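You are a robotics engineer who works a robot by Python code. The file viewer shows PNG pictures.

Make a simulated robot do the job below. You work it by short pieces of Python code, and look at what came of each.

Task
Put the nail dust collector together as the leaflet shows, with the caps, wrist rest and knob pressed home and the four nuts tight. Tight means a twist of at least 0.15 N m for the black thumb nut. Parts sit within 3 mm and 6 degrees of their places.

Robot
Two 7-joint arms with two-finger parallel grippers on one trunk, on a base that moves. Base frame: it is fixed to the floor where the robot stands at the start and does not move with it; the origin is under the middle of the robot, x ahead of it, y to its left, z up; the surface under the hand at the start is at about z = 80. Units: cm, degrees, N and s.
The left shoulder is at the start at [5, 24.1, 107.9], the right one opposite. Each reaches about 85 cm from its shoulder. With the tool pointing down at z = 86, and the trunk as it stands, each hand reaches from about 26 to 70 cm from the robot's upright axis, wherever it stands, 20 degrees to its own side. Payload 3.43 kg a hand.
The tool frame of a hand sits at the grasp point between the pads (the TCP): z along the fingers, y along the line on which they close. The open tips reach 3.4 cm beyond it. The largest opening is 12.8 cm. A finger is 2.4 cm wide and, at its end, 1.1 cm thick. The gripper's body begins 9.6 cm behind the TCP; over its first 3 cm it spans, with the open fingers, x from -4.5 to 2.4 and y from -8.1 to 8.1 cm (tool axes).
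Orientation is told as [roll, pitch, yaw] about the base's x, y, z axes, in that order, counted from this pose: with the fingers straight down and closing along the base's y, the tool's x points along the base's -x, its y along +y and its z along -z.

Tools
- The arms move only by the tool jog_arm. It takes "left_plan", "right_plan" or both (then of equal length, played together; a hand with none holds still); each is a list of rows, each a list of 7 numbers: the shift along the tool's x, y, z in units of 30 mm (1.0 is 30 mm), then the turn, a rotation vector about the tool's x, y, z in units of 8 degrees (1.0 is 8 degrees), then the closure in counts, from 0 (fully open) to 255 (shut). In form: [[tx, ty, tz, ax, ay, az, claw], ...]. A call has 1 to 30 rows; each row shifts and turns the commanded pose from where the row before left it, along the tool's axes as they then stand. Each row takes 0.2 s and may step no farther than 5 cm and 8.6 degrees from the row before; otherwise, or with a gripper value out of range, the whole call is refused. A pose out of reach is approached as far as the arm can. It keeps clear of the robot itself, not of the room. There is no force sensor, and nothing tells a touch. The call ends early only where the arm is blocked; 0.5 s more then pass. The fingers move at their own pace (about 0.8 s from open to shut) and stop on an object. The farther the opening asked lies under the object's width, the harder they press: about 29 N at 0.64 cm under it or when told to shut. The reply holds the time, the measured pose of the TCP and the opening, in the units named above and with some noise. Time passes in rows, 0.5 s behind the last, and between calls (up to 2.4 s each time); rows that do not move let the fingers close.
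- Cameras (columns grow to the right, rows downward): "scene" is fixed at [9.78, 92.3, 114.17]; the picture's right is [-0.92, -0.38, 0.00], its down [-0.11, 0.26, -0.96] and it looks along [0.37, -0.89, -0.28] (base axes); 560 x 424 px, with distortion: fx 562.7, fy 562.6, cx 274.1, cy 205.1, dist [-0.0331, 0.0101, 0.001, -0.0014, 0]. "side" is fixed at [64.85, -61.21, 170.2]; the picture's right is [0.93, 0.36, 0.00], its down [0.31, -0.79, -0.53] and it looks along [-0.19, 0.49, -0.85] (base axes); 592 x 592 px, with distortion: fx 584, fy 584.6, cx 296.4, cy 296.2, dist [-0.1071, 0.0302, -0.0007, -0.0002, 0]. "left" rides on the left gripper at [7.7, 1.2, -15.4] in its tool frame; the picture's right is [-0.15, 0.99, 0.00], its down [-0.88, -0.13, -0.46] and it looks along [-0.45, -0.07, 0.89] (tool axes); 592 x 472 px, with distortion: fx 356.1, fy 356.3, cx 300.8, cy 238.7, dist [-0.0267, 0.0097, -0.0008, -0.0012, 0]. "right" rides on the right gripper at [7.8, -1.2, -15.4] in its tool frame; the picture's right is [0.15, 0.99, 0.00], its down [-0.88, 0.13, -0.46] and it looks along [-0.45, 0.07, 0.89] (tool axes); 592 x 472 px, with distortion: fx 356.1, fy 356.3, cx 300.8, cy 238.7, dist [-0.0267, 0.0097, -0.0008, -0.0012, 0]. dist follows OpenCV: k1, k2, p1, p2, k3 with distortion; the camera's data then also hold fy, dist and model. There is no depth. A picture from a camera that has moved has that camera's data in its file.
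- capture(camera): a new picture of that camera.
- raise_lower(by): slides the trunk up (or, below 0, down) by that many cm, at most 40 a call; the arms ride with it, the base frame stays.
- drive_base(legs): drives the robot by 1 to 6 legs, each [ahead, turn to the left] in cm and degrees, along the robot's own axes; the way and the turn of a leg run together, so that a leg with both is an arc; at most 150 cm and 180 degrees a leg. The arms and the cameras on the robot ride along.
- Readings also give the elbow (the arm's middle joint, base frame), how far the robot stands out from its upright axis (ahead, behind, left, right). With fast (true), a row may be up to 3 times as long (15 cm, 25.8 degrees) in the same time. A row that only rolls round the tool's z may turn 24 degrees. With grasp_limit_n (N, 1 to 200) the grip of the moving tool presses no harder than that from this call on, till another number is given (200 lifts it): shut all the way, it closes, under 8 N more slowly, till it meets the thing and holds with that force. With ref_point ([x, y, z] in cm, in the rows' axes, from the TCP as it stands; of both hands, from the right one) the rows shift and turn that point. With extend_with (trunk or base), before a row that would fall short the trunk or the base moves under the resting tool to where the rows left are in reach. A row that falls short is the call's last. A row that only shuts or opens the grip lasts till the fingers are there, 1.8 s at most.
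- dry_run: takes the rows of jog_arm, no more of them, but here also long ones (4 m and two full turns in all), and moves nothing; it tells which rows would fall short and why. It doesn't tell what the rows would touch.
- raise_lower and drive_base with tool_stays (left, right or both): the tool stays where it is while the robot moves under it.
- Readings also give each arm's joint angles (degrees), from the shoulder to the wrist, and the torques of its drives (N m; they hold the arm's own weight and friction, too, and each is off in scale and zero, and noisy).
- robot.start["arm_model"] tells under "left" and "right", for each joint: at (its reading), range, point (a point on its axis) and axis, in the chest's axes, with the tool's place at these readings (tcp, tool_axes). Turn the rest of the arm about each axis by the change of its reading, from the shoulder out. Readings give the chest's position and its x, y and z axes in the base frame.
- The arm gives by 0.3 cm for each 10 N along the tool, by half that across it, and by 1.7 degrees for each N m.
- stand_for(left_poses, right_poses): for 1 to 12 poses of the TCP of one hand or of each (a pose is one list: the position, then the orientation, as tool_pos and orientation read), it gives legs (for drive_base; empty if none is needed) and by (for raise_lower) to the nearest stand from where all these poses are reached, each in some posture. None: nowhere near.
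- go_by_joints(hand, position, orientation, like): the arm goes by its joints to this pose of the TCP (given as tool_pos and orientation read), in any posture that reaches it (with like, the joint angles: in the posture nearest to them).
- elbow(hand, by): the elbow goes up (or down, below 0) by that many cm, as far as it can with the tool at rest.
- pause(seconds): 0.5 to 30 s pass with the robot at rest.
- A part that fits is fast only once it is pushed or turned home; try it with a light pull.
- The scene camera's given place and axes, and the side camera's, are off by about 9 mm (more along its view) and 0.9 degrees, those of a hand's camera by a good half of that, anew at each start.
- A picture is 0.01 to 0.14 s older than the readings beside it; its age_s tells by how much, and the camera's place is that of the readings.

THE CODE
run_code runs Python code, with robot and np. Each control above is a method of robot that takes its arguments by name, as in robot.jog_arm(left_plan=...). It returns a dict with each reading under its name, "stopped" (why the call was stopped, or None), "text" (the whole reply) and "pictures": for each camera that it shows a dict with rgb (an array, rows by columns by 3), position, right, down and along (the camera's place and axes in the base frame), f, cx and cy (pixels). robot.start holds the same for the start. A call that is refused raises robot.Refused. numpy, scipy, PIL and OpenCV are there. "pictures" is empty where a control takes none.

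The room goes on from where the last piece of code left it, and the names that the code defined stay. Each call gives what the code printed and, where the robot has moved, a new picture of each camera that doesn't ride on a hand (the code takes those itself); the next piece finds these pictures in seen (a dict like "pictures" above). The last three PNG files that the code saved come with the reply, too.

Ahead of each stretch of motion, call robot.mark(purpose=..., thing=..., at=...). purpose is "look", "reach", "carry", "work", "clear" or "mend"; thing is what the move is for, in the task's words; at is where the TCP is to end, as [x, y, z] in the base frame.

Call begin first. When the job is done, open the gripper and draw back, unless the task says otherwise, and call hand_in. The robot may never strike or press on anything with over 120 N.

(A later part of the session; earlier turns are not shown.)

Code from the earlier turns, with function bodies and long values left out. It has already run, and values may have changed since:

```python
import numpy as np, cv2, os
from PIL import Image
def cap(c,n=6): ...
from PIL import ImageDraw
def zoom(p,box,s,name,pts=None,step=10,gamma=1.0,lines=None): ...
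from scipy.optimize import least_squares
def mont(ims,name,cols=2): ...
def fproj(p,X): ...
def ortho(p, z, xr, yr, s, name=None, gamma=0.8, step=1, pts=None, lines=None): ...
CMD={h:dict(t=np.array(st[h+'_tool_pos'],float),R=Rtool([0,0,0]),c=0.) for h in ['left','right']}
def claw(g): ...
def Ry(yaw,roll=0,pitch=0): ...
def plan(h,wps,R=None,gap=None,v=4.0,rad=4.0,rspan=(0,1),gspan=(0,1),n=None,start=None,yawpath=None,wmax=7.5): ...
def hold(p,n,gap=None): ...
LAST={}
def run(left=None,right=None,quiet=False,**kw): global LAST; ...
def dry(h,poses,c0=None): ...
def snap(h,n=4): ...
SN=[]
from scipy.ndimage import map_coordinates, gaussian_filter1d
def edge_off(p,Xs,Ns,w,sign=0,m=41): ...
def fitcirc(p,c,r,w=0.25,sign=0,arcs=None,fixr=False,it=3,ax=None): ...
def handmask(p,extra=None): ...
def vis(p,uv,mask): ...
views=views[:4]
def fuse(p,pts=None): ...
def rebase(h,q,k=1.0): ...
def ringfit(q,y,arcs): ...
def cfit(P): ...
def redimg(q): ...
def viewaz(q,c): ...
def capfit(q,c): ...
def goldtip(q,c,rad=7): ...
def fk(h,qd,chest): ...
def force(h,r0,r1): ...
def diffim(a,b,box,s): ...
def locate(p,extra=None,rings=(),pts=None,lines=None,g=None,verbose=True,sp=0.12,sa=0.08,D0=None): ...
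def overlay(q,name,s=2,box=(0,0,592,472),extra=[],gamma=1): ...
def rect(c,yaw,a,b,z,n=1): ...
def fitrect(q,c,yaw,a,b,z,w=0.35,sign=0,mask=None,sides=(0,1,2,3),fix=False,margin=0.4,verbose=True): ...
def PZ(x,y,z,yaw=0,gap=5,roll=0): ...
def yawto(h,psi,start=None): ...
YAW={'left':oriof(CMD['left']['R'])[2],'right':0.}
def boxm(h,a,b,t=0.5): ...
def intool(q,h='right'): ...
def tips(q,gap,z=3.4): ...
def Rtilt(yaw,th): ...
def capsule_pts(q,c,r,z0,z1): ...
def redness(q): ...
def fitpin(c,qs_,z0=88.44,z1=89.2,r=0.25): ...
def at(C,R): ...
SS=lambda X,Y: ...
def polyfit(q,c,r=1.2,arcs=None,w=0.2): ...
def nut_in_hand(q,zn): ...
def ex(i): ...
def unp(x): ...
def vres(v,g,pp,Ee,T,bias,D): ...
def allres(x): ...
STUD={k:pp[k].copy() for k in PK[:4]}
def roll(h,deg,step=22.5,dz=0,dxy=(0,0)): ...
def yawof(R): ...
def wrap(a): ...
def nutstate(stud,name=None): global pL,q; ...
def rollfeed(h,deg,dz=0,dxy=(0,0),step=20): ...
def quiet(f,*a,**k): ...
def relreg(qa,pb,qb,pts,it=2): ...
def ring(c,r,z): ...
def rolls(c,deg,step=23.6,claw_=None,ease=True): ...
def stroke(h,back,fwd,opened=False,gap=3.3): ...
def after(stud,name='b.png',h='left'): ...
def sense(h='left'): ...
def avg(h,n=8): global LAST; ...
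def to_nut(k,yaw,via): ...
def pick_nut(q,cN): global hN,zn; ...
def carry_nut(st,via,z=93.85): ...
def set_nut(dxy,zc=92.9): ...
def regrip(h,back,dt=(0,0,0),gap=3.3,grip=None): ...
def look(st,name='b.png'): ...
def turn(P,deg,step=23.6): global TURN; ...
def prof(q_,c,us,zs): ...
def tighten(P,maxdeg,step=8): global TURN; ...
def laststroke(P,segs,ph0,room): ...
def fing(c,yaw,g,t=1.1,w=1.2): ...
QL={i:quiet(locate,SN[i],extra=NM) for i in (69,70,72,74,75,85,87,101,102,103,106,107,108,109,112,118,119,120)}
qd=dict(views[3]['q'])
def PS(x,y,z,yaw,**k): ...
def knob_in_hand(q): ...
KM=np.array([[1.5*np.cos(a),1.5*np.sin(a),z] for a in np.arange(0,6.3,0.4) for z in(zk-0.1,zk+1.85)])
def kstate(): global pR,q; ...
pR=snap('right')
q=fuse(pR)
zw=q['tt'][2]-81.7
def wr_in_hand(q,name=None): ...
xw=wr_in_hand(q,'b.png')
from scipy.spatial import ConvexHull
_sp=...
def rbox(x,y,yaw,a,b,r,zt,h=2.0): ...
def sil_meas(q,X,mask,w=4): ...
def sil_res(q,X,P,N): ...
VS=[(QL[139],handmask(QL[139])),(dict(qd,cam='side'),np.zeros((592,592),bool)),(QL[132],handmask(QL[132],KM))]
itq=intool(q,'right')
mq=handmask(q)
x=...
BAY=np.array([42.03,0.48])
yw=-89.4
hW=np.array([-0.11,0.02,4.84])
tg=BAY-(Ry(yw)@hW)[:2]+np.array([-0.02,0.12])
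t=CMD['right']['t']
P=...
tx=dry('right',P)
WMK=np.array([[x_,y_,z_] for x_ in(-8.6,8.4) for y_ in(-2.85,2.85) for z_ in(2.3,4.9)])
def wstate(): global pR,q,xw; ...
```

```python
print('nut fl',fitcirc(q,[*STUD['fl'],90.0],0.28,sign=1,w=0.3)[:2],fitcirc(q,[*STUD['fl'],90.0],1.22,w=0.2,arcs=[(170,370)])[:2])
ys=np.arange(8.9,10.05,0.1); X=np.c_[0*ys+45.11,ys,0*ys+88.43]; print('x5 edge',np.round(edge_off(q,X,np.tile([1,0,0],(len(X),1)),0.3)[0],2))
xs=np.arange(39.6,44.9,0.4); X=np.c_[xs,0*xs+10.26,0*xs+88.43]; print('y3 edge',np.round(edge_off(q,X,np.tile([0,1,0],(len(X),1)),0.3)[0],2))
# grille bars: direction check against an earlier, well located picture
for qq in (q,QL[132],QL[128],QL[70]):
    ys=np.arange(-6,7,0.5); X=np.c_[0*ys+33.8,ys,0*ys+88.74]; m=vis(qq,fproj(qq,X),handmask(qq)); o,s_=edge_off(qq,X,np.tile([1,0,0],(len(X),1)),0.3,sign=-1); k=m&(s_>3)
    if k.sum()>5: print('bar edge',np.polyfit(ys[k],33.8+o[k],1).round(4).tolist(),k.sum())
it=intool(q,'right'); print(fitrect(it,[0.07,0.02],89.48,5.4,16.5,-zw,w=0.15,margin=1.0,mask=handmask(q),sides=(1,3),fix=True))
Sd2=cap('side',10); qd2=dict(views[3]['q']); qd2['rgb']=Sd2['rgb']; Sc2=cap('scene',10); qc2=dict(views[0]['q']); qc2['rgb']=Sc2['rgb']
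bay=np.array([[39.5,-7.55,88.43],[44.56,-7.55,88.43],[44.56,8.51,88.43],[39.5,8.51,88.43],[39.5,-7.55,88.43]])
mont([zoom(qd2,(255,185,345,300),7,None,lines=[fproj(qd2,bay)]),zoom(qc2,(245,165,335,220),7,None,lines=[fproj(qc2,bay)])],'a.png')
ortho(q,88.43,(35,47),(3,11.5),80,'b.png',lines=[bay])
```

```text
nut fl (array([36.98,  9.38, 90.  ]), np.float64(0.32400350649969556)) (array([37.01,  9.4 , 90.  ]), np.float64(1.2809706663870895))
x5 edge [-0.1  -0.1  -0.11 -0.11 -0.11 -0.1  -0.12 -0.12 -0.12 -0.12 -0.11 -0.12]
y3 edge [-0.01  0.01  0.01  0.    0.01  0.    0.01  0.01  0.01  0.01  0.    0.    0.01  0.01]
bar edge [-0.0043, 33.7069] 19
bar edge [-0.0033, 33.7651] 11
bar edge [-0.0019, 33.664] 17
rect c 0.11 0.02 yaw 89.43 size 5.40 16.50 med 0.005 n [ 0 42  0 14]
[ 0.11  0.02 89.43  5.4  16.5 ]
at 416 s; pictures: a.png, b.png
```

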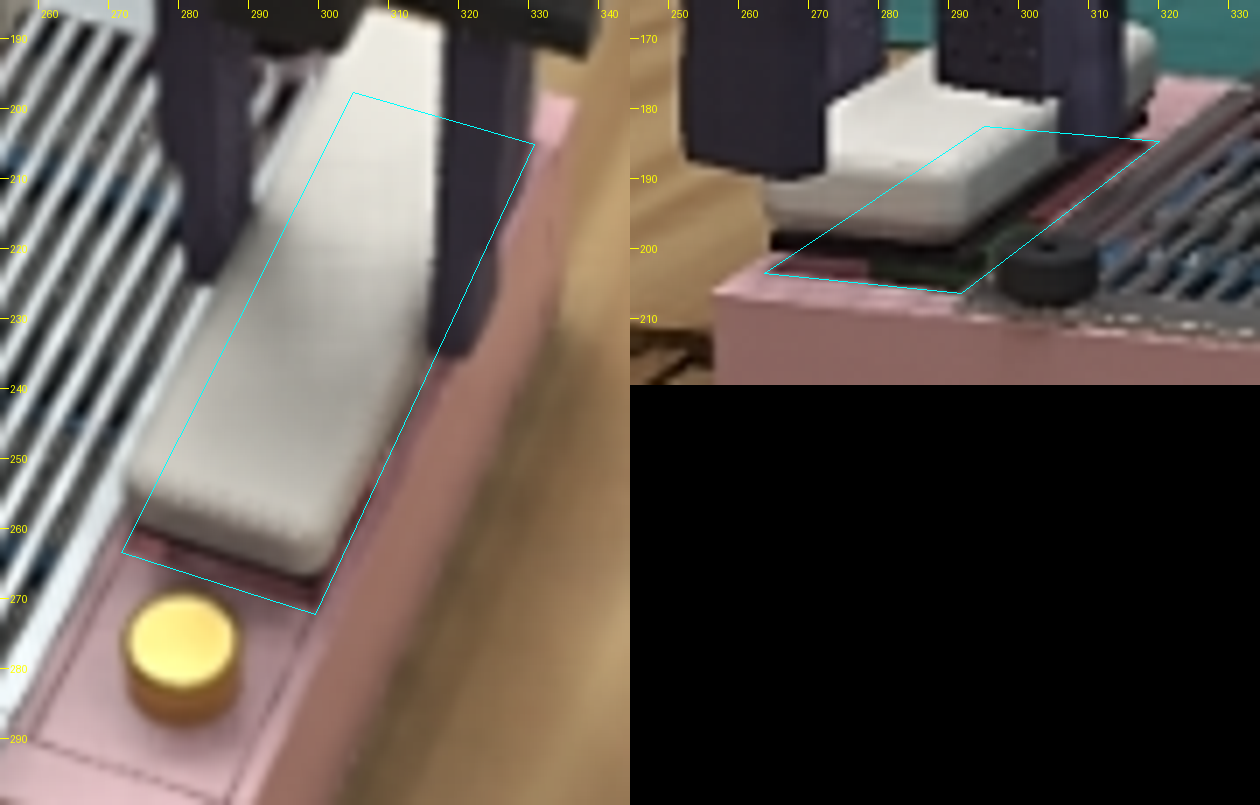

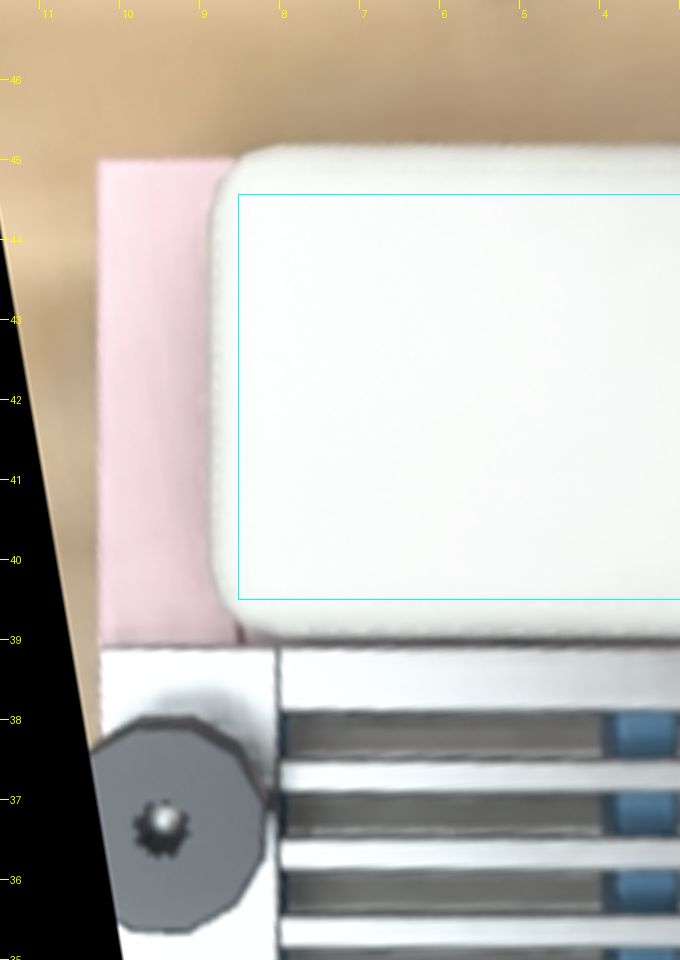

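```python
t=CMD['right']['t']; r0_=LAST
r=run(right=plan('right',[[t[0],t[1],92.98]],R=Ry(-89.35),n=4)); print('force',force('right',r0_,r))
wstate()
def wlook(name='a.png'):
    global qc2,qd2
    Sd2=cap('side',8); qd2=dict(views[3]['q']); qd2['rgb']=Sd2['rgb']; Sc2=cap('scene',14); qc2=dict(views[0]['q']); qc2['rgb']=Sc2['rgb']; WL.append((qc2,qd2))
    mont([zoom(a,(250,172,330,218),8,None,gamma=0.8) for a,b in WL[-2:]]+[zoom(b,(258,235,328,292),9,None) for a,b in WL[-2:]],name)
WL=[(qc2,qd2)]; wlook()
```

```text
right pos [42.21  0.47 93.19] err [ 0.22 -0.24  0.21] ori [0.1, 0.1, -89.6] gap 5.31 q [104.6, 12.0, -91.4, 91.7, -75.7, 91.1, -10.8] tq [12.48, 0.23, 5.66, -1.32, -0.09, -0.16, 0.1]
clock 416.6 stopped None chest [0.04, 0.07, 107.8] base [-0.22, -0.08, 0.3]
force [-0.17 -0.4   2.2 ]
snap 142 right cam in read frame [  7.97  -1.3  -15.26] in cmd frame [  7.7   -1.07 -15.48]
locate n 13 med 0.09 D [ 0.07  0.15 -0.   -0.02 -0.01 -0.07] tool [42.12  0.57 93.13] [  0.08   0.06 -89.53] t-cmd [ 0.13 -0.14  0.15] t-read [-0.09  0.1  -0.06]
rect c 0.11 -0.12 yaw 89.50 size 5.68 16.50 med 0.006 n [32 42  0 15]
plug bottom centre [42.01  0.42 88.29] offset [0.02 0.06] yaw err -0.11583146035096092
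at 417 s; pictures: scene, side, n1.png, a.png
```

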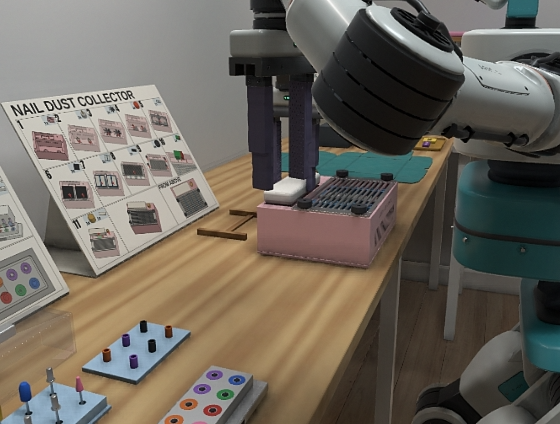

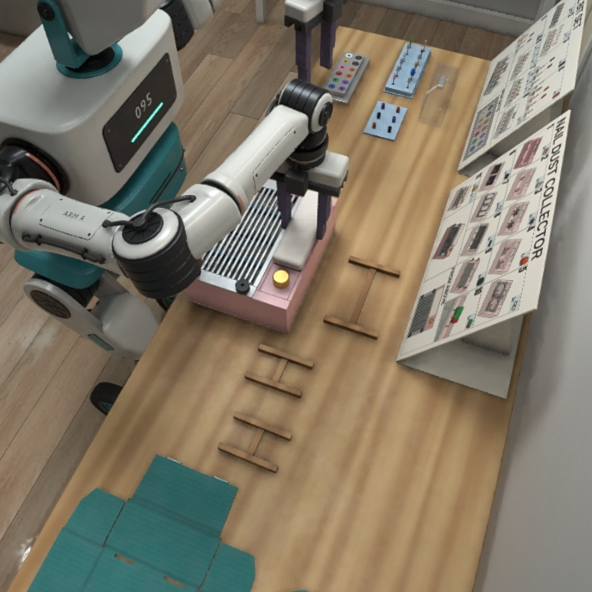

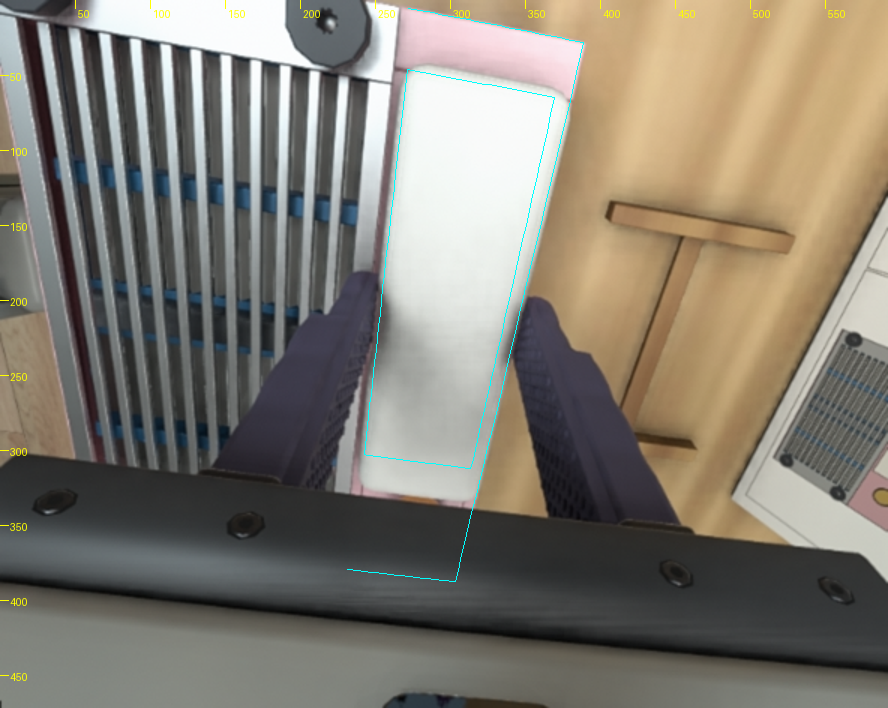

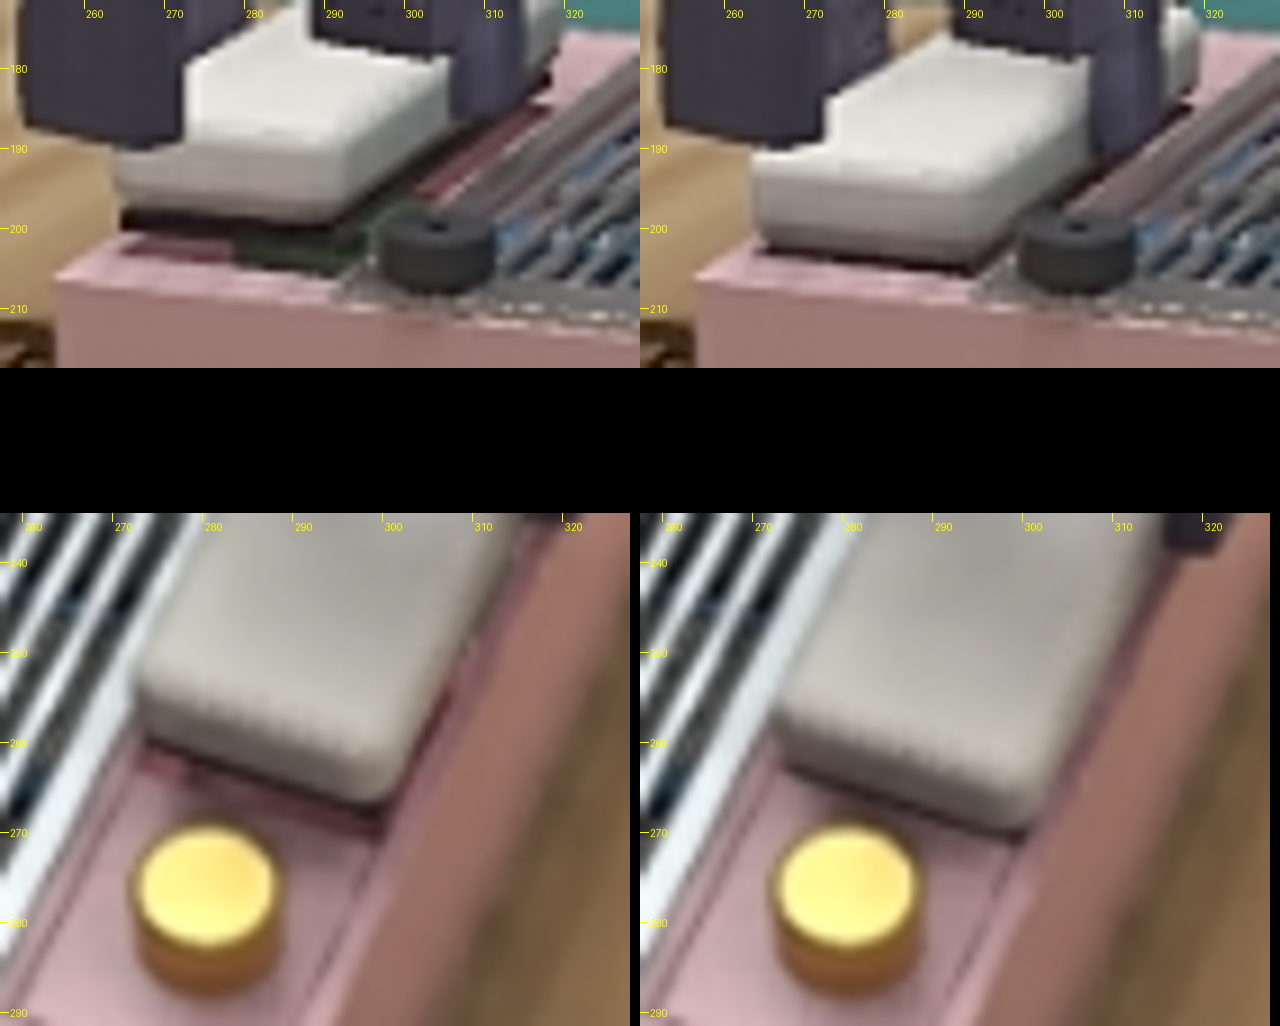

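```python
def hoff(q):
    n=fitcirc(q,[*STUD['fl'],90.0],0.28,sign=1,w=0.3)[0]
    ys=np.arange(9.1,10.05,0.1); X=np.c_[0*ys+45.11,ys,0*ys+88.43]; a=np.median(edge_off(q,X,np.tile([1,0,0],(len(X),1)),0.3)[0])
    xs=np.arange(39.6,44.9,0.4); X=np.c_[xs,0*xs+10.26,0*xs+88.43]; b=np.median(edge_off(q,X,np.tile([0,1,0],(len(X),1)),0.3)[0])
    ys=np.arange(-6,7,0.5); X=np.c_[0*ys+33.8,ys,0*ys+88.74]; m=vis(q,fproj(q,X),handmask(q)); o,s_=edge_off(q,X,np.tile([1,0,0],(len(X),1)),0.3,sign=-1); k=m&(s_>3)
    it=intool(q,'right'); x=fitrect(it,[0.1,0.02],89.48,5.4,16.5,-zw,w=0.15,margin=1.0,mask=handmask(q),sides=(1,3),fix=True,verbose=False)
    xs=np.arange(-1.6,1.7,0.2); X=np.c_[0*xs+8.72,xs,0*xs-zw]; fe=np.median(edge_off(it,X,np.tile([1,0,0],(len(X),1)),0.3,sign=-1)[0])
    print('nut',n[:2]-STUD['fl'],'x5 %.2f y3 %.2f'%(a,b),'bar',np.polyfit(ys[k],33.8+o[k],1).round(4).tolist(),'in hand',x[:3],'far end %.2f'%fe,'tool',q['tt'])
hoff(quiet(locate,SN[141],extra=WMK)); hoff(q)
def vertplane(p,y,xr,zr,s,lines=()):
    xs=xr[1]-(np.arange(int((xr[1]-xr[0])*s))+.5)/s; zs=zr[1]-(np.arange(int((zr[1]-zr[0])*s))+.5)/s
    ZZ,XX=np.meshgrid(zs,xs,indexing='ij'); uv=fproj(p,np.c_[XX.ravel(),0*XX.ravel()+y,ZZ.ravel()]).reshape(*ZZ.shape,2).astype(np.float32)
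    im=Image.fromarray((255*(cv2.remap(p['rgb'],uv[...,0],uv[...,1],cv2.INTER_CUBIC)/255.)**0.7).astype(np.uint8)); d=ImageDraw.Draw(im)
    for z in np.arange(np.ceil(zr[0]*2)/2,zr[1],0.5): Y=(zr[1]-z)*s; d.line([(0,Y),(8,Y)],fill=(255,255,0)); d.text((10,Y-5),f'{z:g}',fill=(255,255,0))
    for x in np.arange(np.ceil(xr[0]),xr[1],1): X=(xr[1]-x)*s; d.line([(X,0),(X,8)],fill=(255,255,0)); d.text((X+2,8),f'{x:g}',fill=(255,255,0))
    for L in lines: d.line([((xr[1]-x)*s,(zr[1]-z)*s) for x,z in L],fill=(0,255,255))
    return im
mont([vertplane(a,8.4,(38,46),(87.5,91.5),140,[[(39.5,88.2),(39.5,88.43),(44.56,88.43),(44.56,88.2)]]) for a,b in WL[-2:]],'a.png',cols=1)
```

```text
nut [-0.06 -0.02] x5 -0.11 y3 0.01 bar [-0.0043, 33.7069] in hand [ 0.11  0.02 89.43] far end 0.01 tool [41.93  0.63 93.86]
nut [ 0.05 -0.03] x5 0.03 y3 0.01 bar [-0.0043, 33.8166] in hand [ 0.12  0.02 89.45] far end 0.01 tool [42.12  0.57 93.13]
at 417 s; pictures: a.png
```

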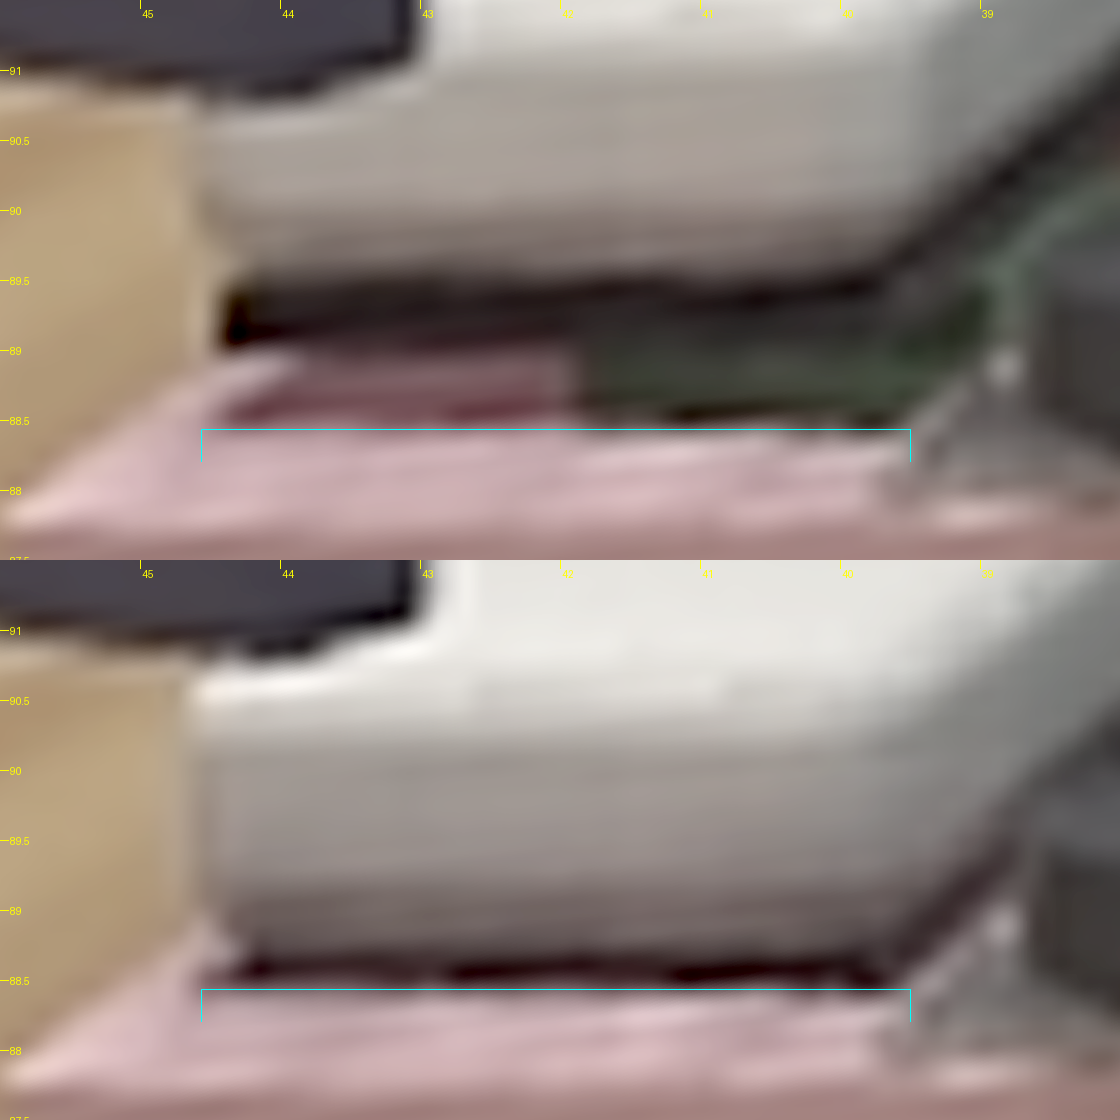

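```python
robot.mark(purpose='work',thing='wrist rest (press home)',at=[42.03,0.6,92.85])
t=CMD['right']['t']
P=plan('right',[[t[0]-0.03,t[1]+0.02,91.5]],n=4); P+=hold(P[-1],1)
r=run(right=P); print('force',force('right',r0_,r))
pR=snap('right'); q=locate(pR,extra=WMK); hoff(q); wlook('b.png')
mont([vertplane(a,8.4,(38,46),(87.5,91.5),140,[[(39.5,88.2),(39.5,88.43),(44.56,88.43),(44.56,88.2)]]) for a,b in WL[-2:]],'a.png',cols=1)
```

```text
right pos [41.94  0.53 92.95] err [-0.02 -0.2   1.45] ori [0.3, 0.1, -89.5] gap 5.31 q [105.5, 11.9, -92.6, 91.7, -75.0, 90.1, -11.0] tq [2.18, -1.65, -1.78, 0.76, -0.03, -1.03, 0.06]
clock 417.7 stopped None chest [-0.21, -0.03, 107.78] base [-0.22, -0.08, 0.3]
force [-0.75 -3.94 29.28]
snap 143 right cam in read frame [  7.83  -1.08 -15.47] in cmd frame [  7.6   -1.16 -16.93]
locate n 13 med 0.09 D [-0.03  0.02  0.06  0.    0.03 -0.  ] tool [41.96  0.58 92.99] [  0.32   0.1  -89.49] t-cmd [ 0.   -0.15  1.49] t-read [0.02 0.05 0.04]
nut [-0.04 -0.03] x5 -0.07 y3 0.01 bar [-0.0059, 33.7422] in hand [ 0.12  0.04 89.54] far end 0.03 tool [41.96  0.58 92.99]
at 418 s; pictures: scene, side, b.png, a.png
```

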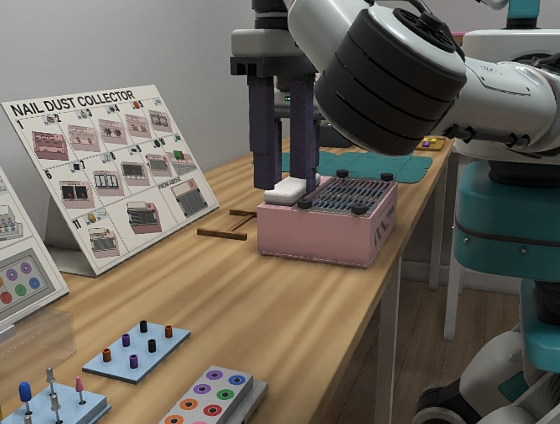

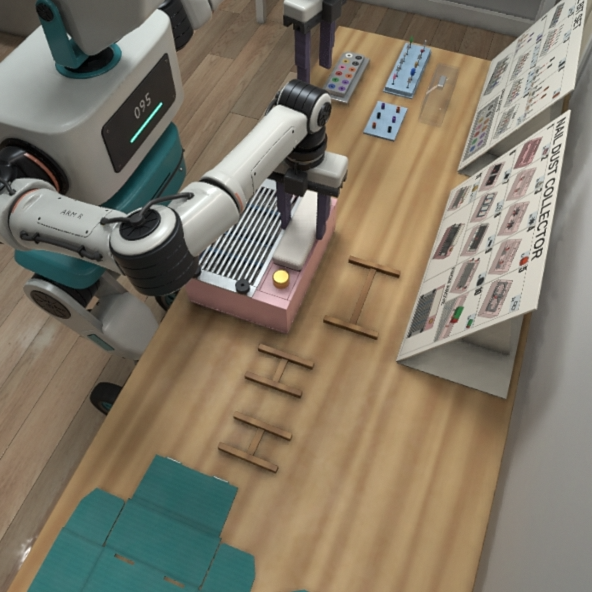

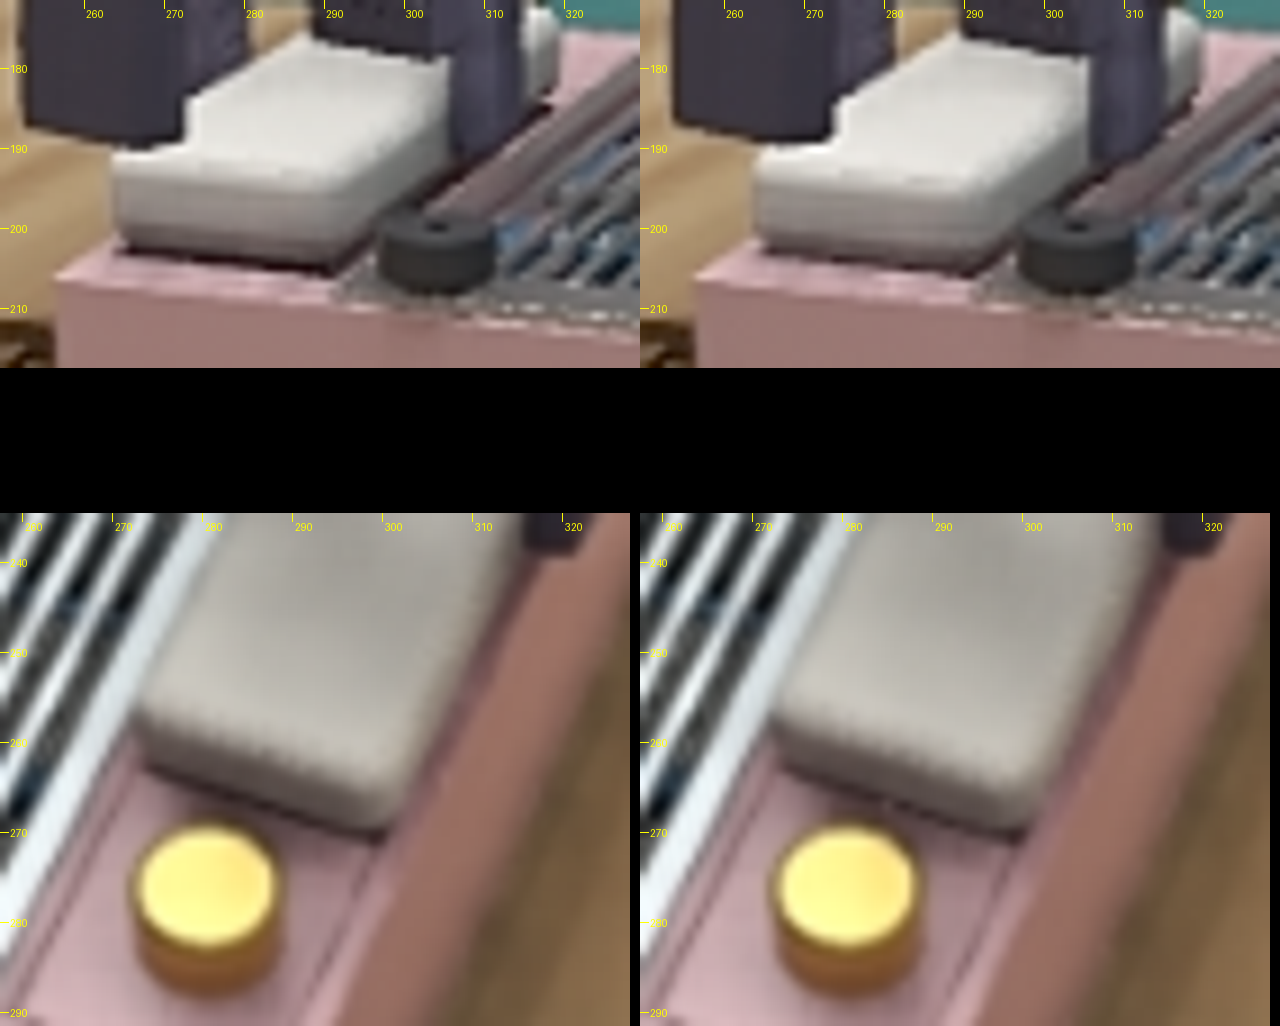

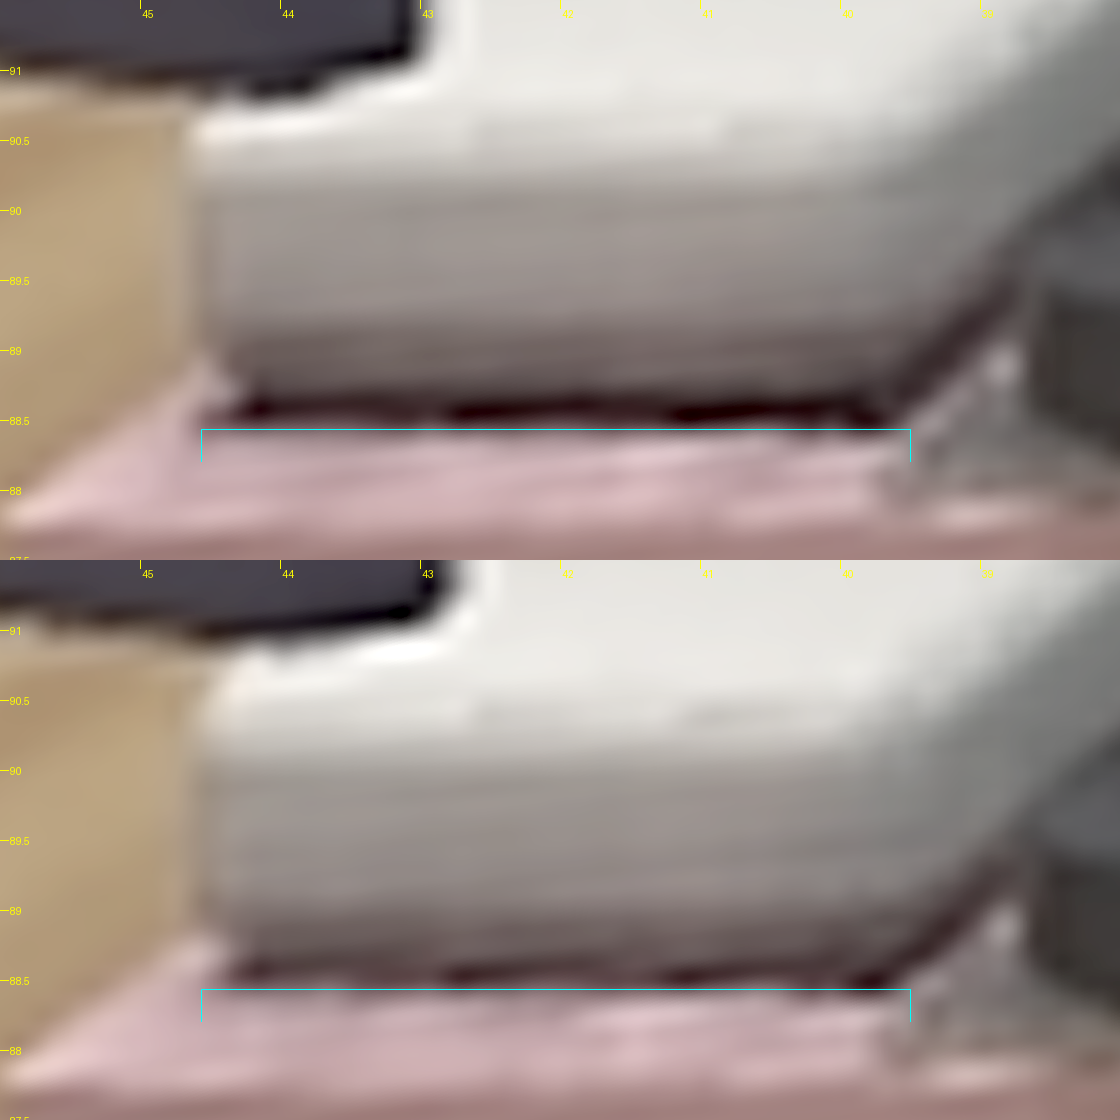

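```python
robot.mark(purpose='work',thing='wrist rest (light pull)',at=[42.03,0.6,93.1])
t=CMD['right']['t']
P=plan('right',[[t[0],t[1],93.28]],n=4); P+=hold(P[-1],1)
r=run(right=P); print('force',force('right',r0_,r))
pR=snap('right'); q=locate(pR,extra=WMK); hoff(q); wlook('b.png')
mont([vertplane(a,8.4,(38,46),(87.5,91.5),140,[[(39.5,88.2),(39.5,88.43),(44.56,88.43),(44.56,88.2)]]) for a,b in WL[-2:]],'a.png',cols=1)
```

```text
right pos [41.94  0.53 92.95] err [-0.02 -0.2  -0.33] ori [0.3, 0.1, -89.5] gap 5.31 q [105.7, 12.0, -92.5, 92.1, -74.9, 90.2, -10.6] tq [14.63, 0.86, 9.1, -2.22, 0.35, -0.45, -0.04]
clock 418.8 stopped None chest [-0.07, 0.02, 107.74] base [-0.22, -0.08, 0.3]
force [ 1.19 -1.84 -6.67]
snap 144 right cam in read frame [  7.84  -1.07 -15.47] in cmd frame [  7.61  -1.15 -15.15]
locate n 13 med 0.13 D [-0.03  0.02  0.06  0.    0.01 -0.01] tool [41.96  0.58 92.99] [  0.3    0.1  -89.49] t-cmd [ 0.   -0.14 -0.29] t-read [0.02 0.05 0.04]
nut [-0.04 -0.03] x5 -0.07 y3 0.01 bar [-0.006, 33.7444] in hand [ 0.12  0.04 89.55] far end 0.04 tool [41.96  0.58 92.99]
at 419 s; pictures: scene, side, b.png, a.png
```

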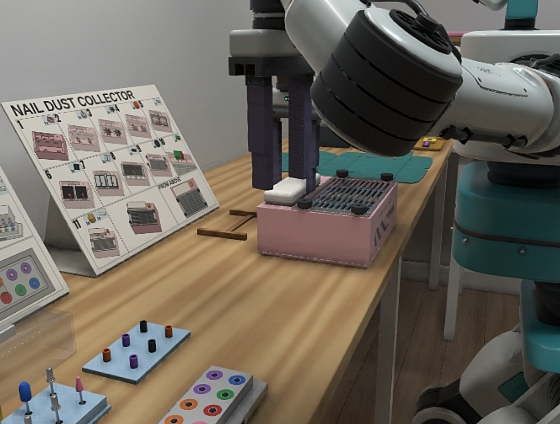

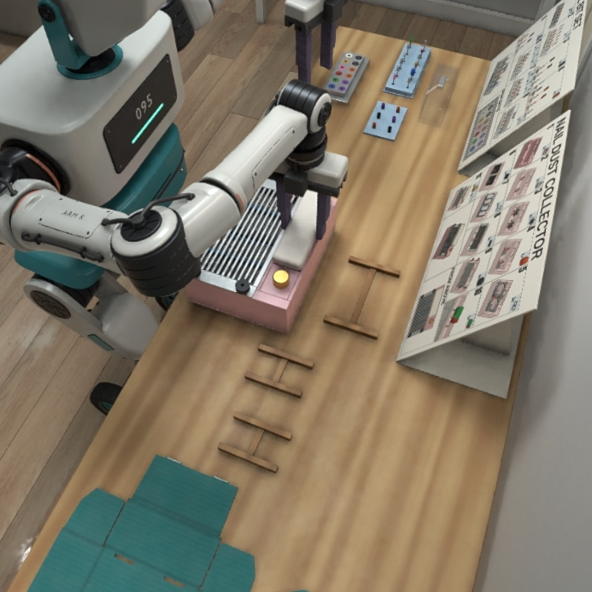

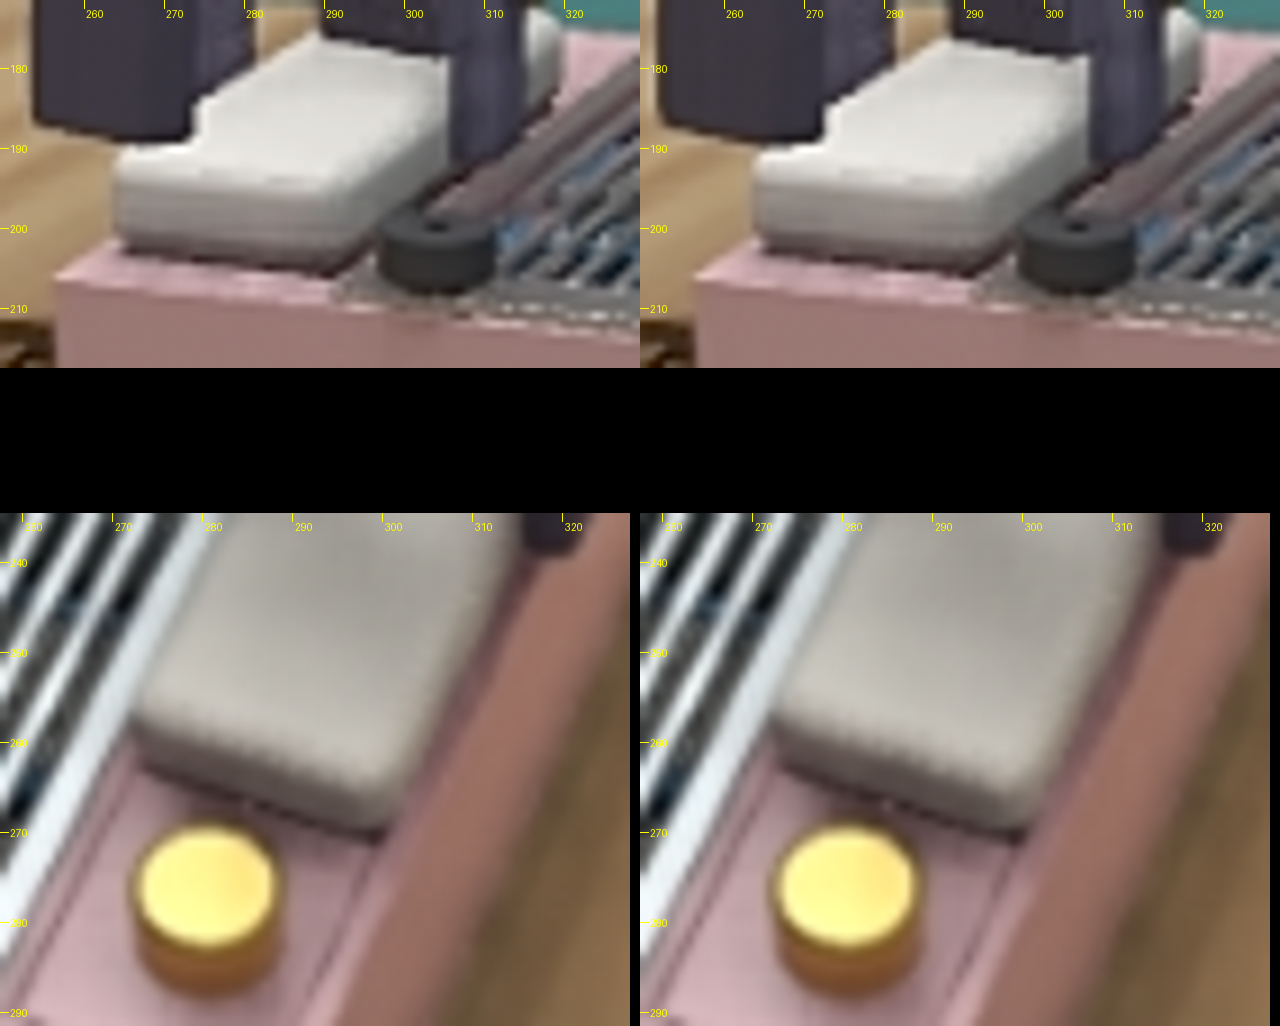

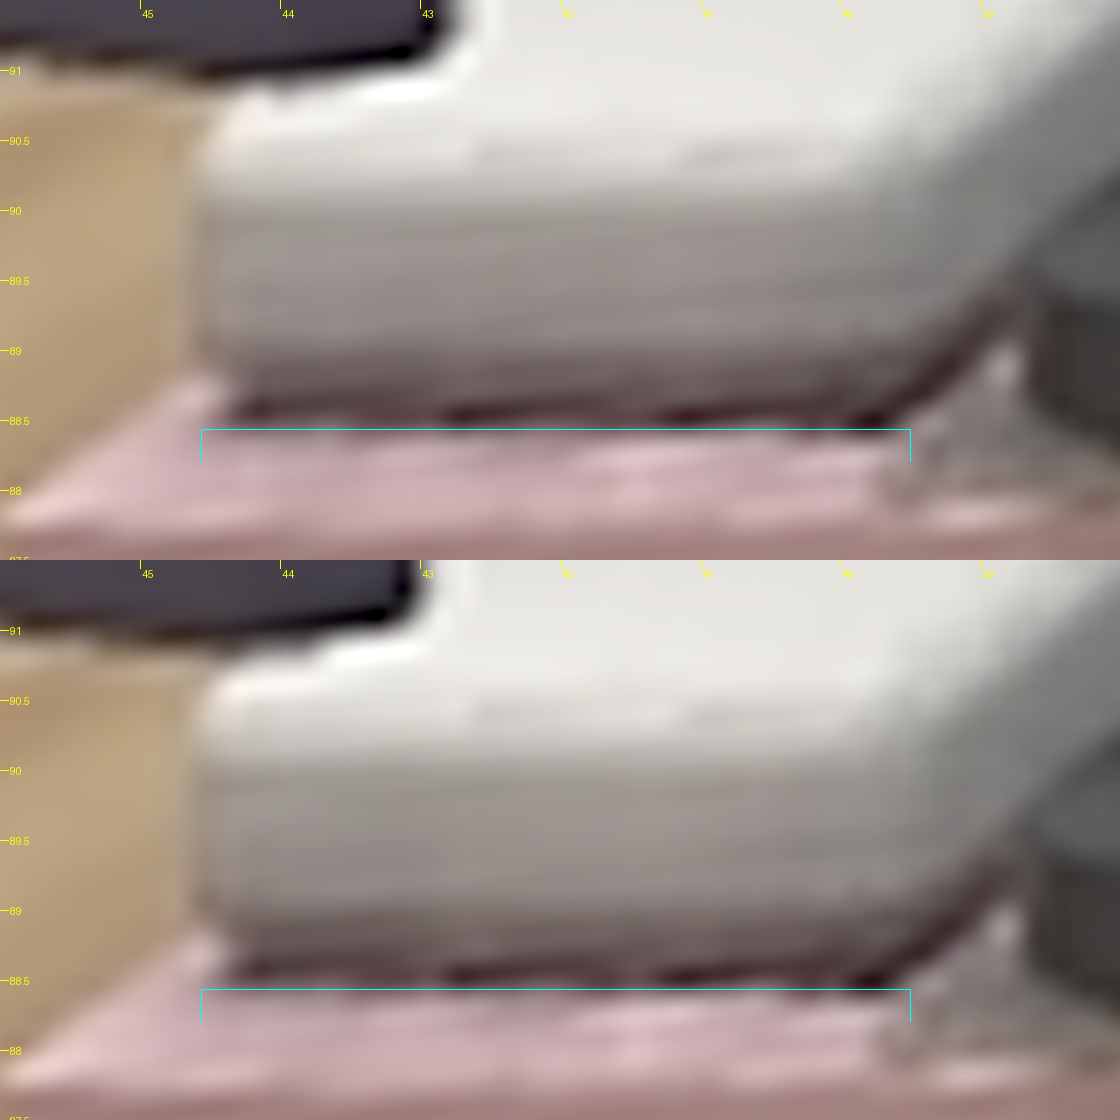

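```python
robot.mark(purpose='clear',thing='wrist rest',at=[40,-30,104])
r=run(right=hold(CMD['right'],1,gap=7.0)); print('force',force('right',r0_,r))
t=CMD['right']['t']
P=plan('right',[[t[0],t[1],101],[40,-30,104]],v=3.6,rad=4,gap=9)
r=run(right=P)
ScF=cap('scene',12); SdF=cap('side',12)
qcF=dict(views[0]['q']); qcF['rgb']=ScF['rgb']; qdF=dict(views[3]['q']); qdF['rgb']=SdF['rgb']
mont([Image.fromarray(views[3]['q']['rgb']),Image.fromarray(SdF['rgb']),Image.fromarray(views[0]['q']['rgb']),Image.fromarray(ScF['rgb'])],'a.png')
pR=snap('right'); pL=snap('left')
mont([zoom(qdF,(175,160,350,340),4,None,step=0),zoom(qcF,(245,160,410,275),4.2,None,step=0),Image.fromarray(pR['rgb']),Image.fromarray(pL['rgb'])],'b.png')
```

```text
right pos [42.03  0.75 93.17] err [ 0.07  0.02 -0.11] ori [0.2, -0.1, -89.0] gap 7.02 q [105.8, 11.7, -92.2, 91.5, -74.6, 90.7, -11.3] tq [12.35, 0.61, 6.14, -1.53, 0.05, 0.03, 0.0]
clock 419.6 stopped None chest [-0.11, 0.04, 107.78] base [-0.22, -0.08, 0.3]
force [0.46 0.28 0.9 ]
right pos [ 40.03 -30.26 103.86] err [ 0.03 -0.26 -0.14] ori [0.3, 0.0, -89.0] gap 8.9 q [120.5, 59.5, -91.3, 104.2, -68.1, 109.8, -42.5] tq [9.37, -4.3, 5.64, -1.83, -0.05, 0.07, 0.09]
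clock 422.7 stopped None chest [-0.09, 0.09, 107.85] base [-0.22, -0.08, 0.3]
snap 145 right cam in read frame [  7.89  -1.11 -15.64] in cmd frame [  7.62  -1.21 -15.49]
snap 146 left cam in read frame [  7.77   1.4  -15.34] in cmd frame [  7.98   1.28 -15.07]
at 423 s; pictures: scene, side, a.png, b.png
```

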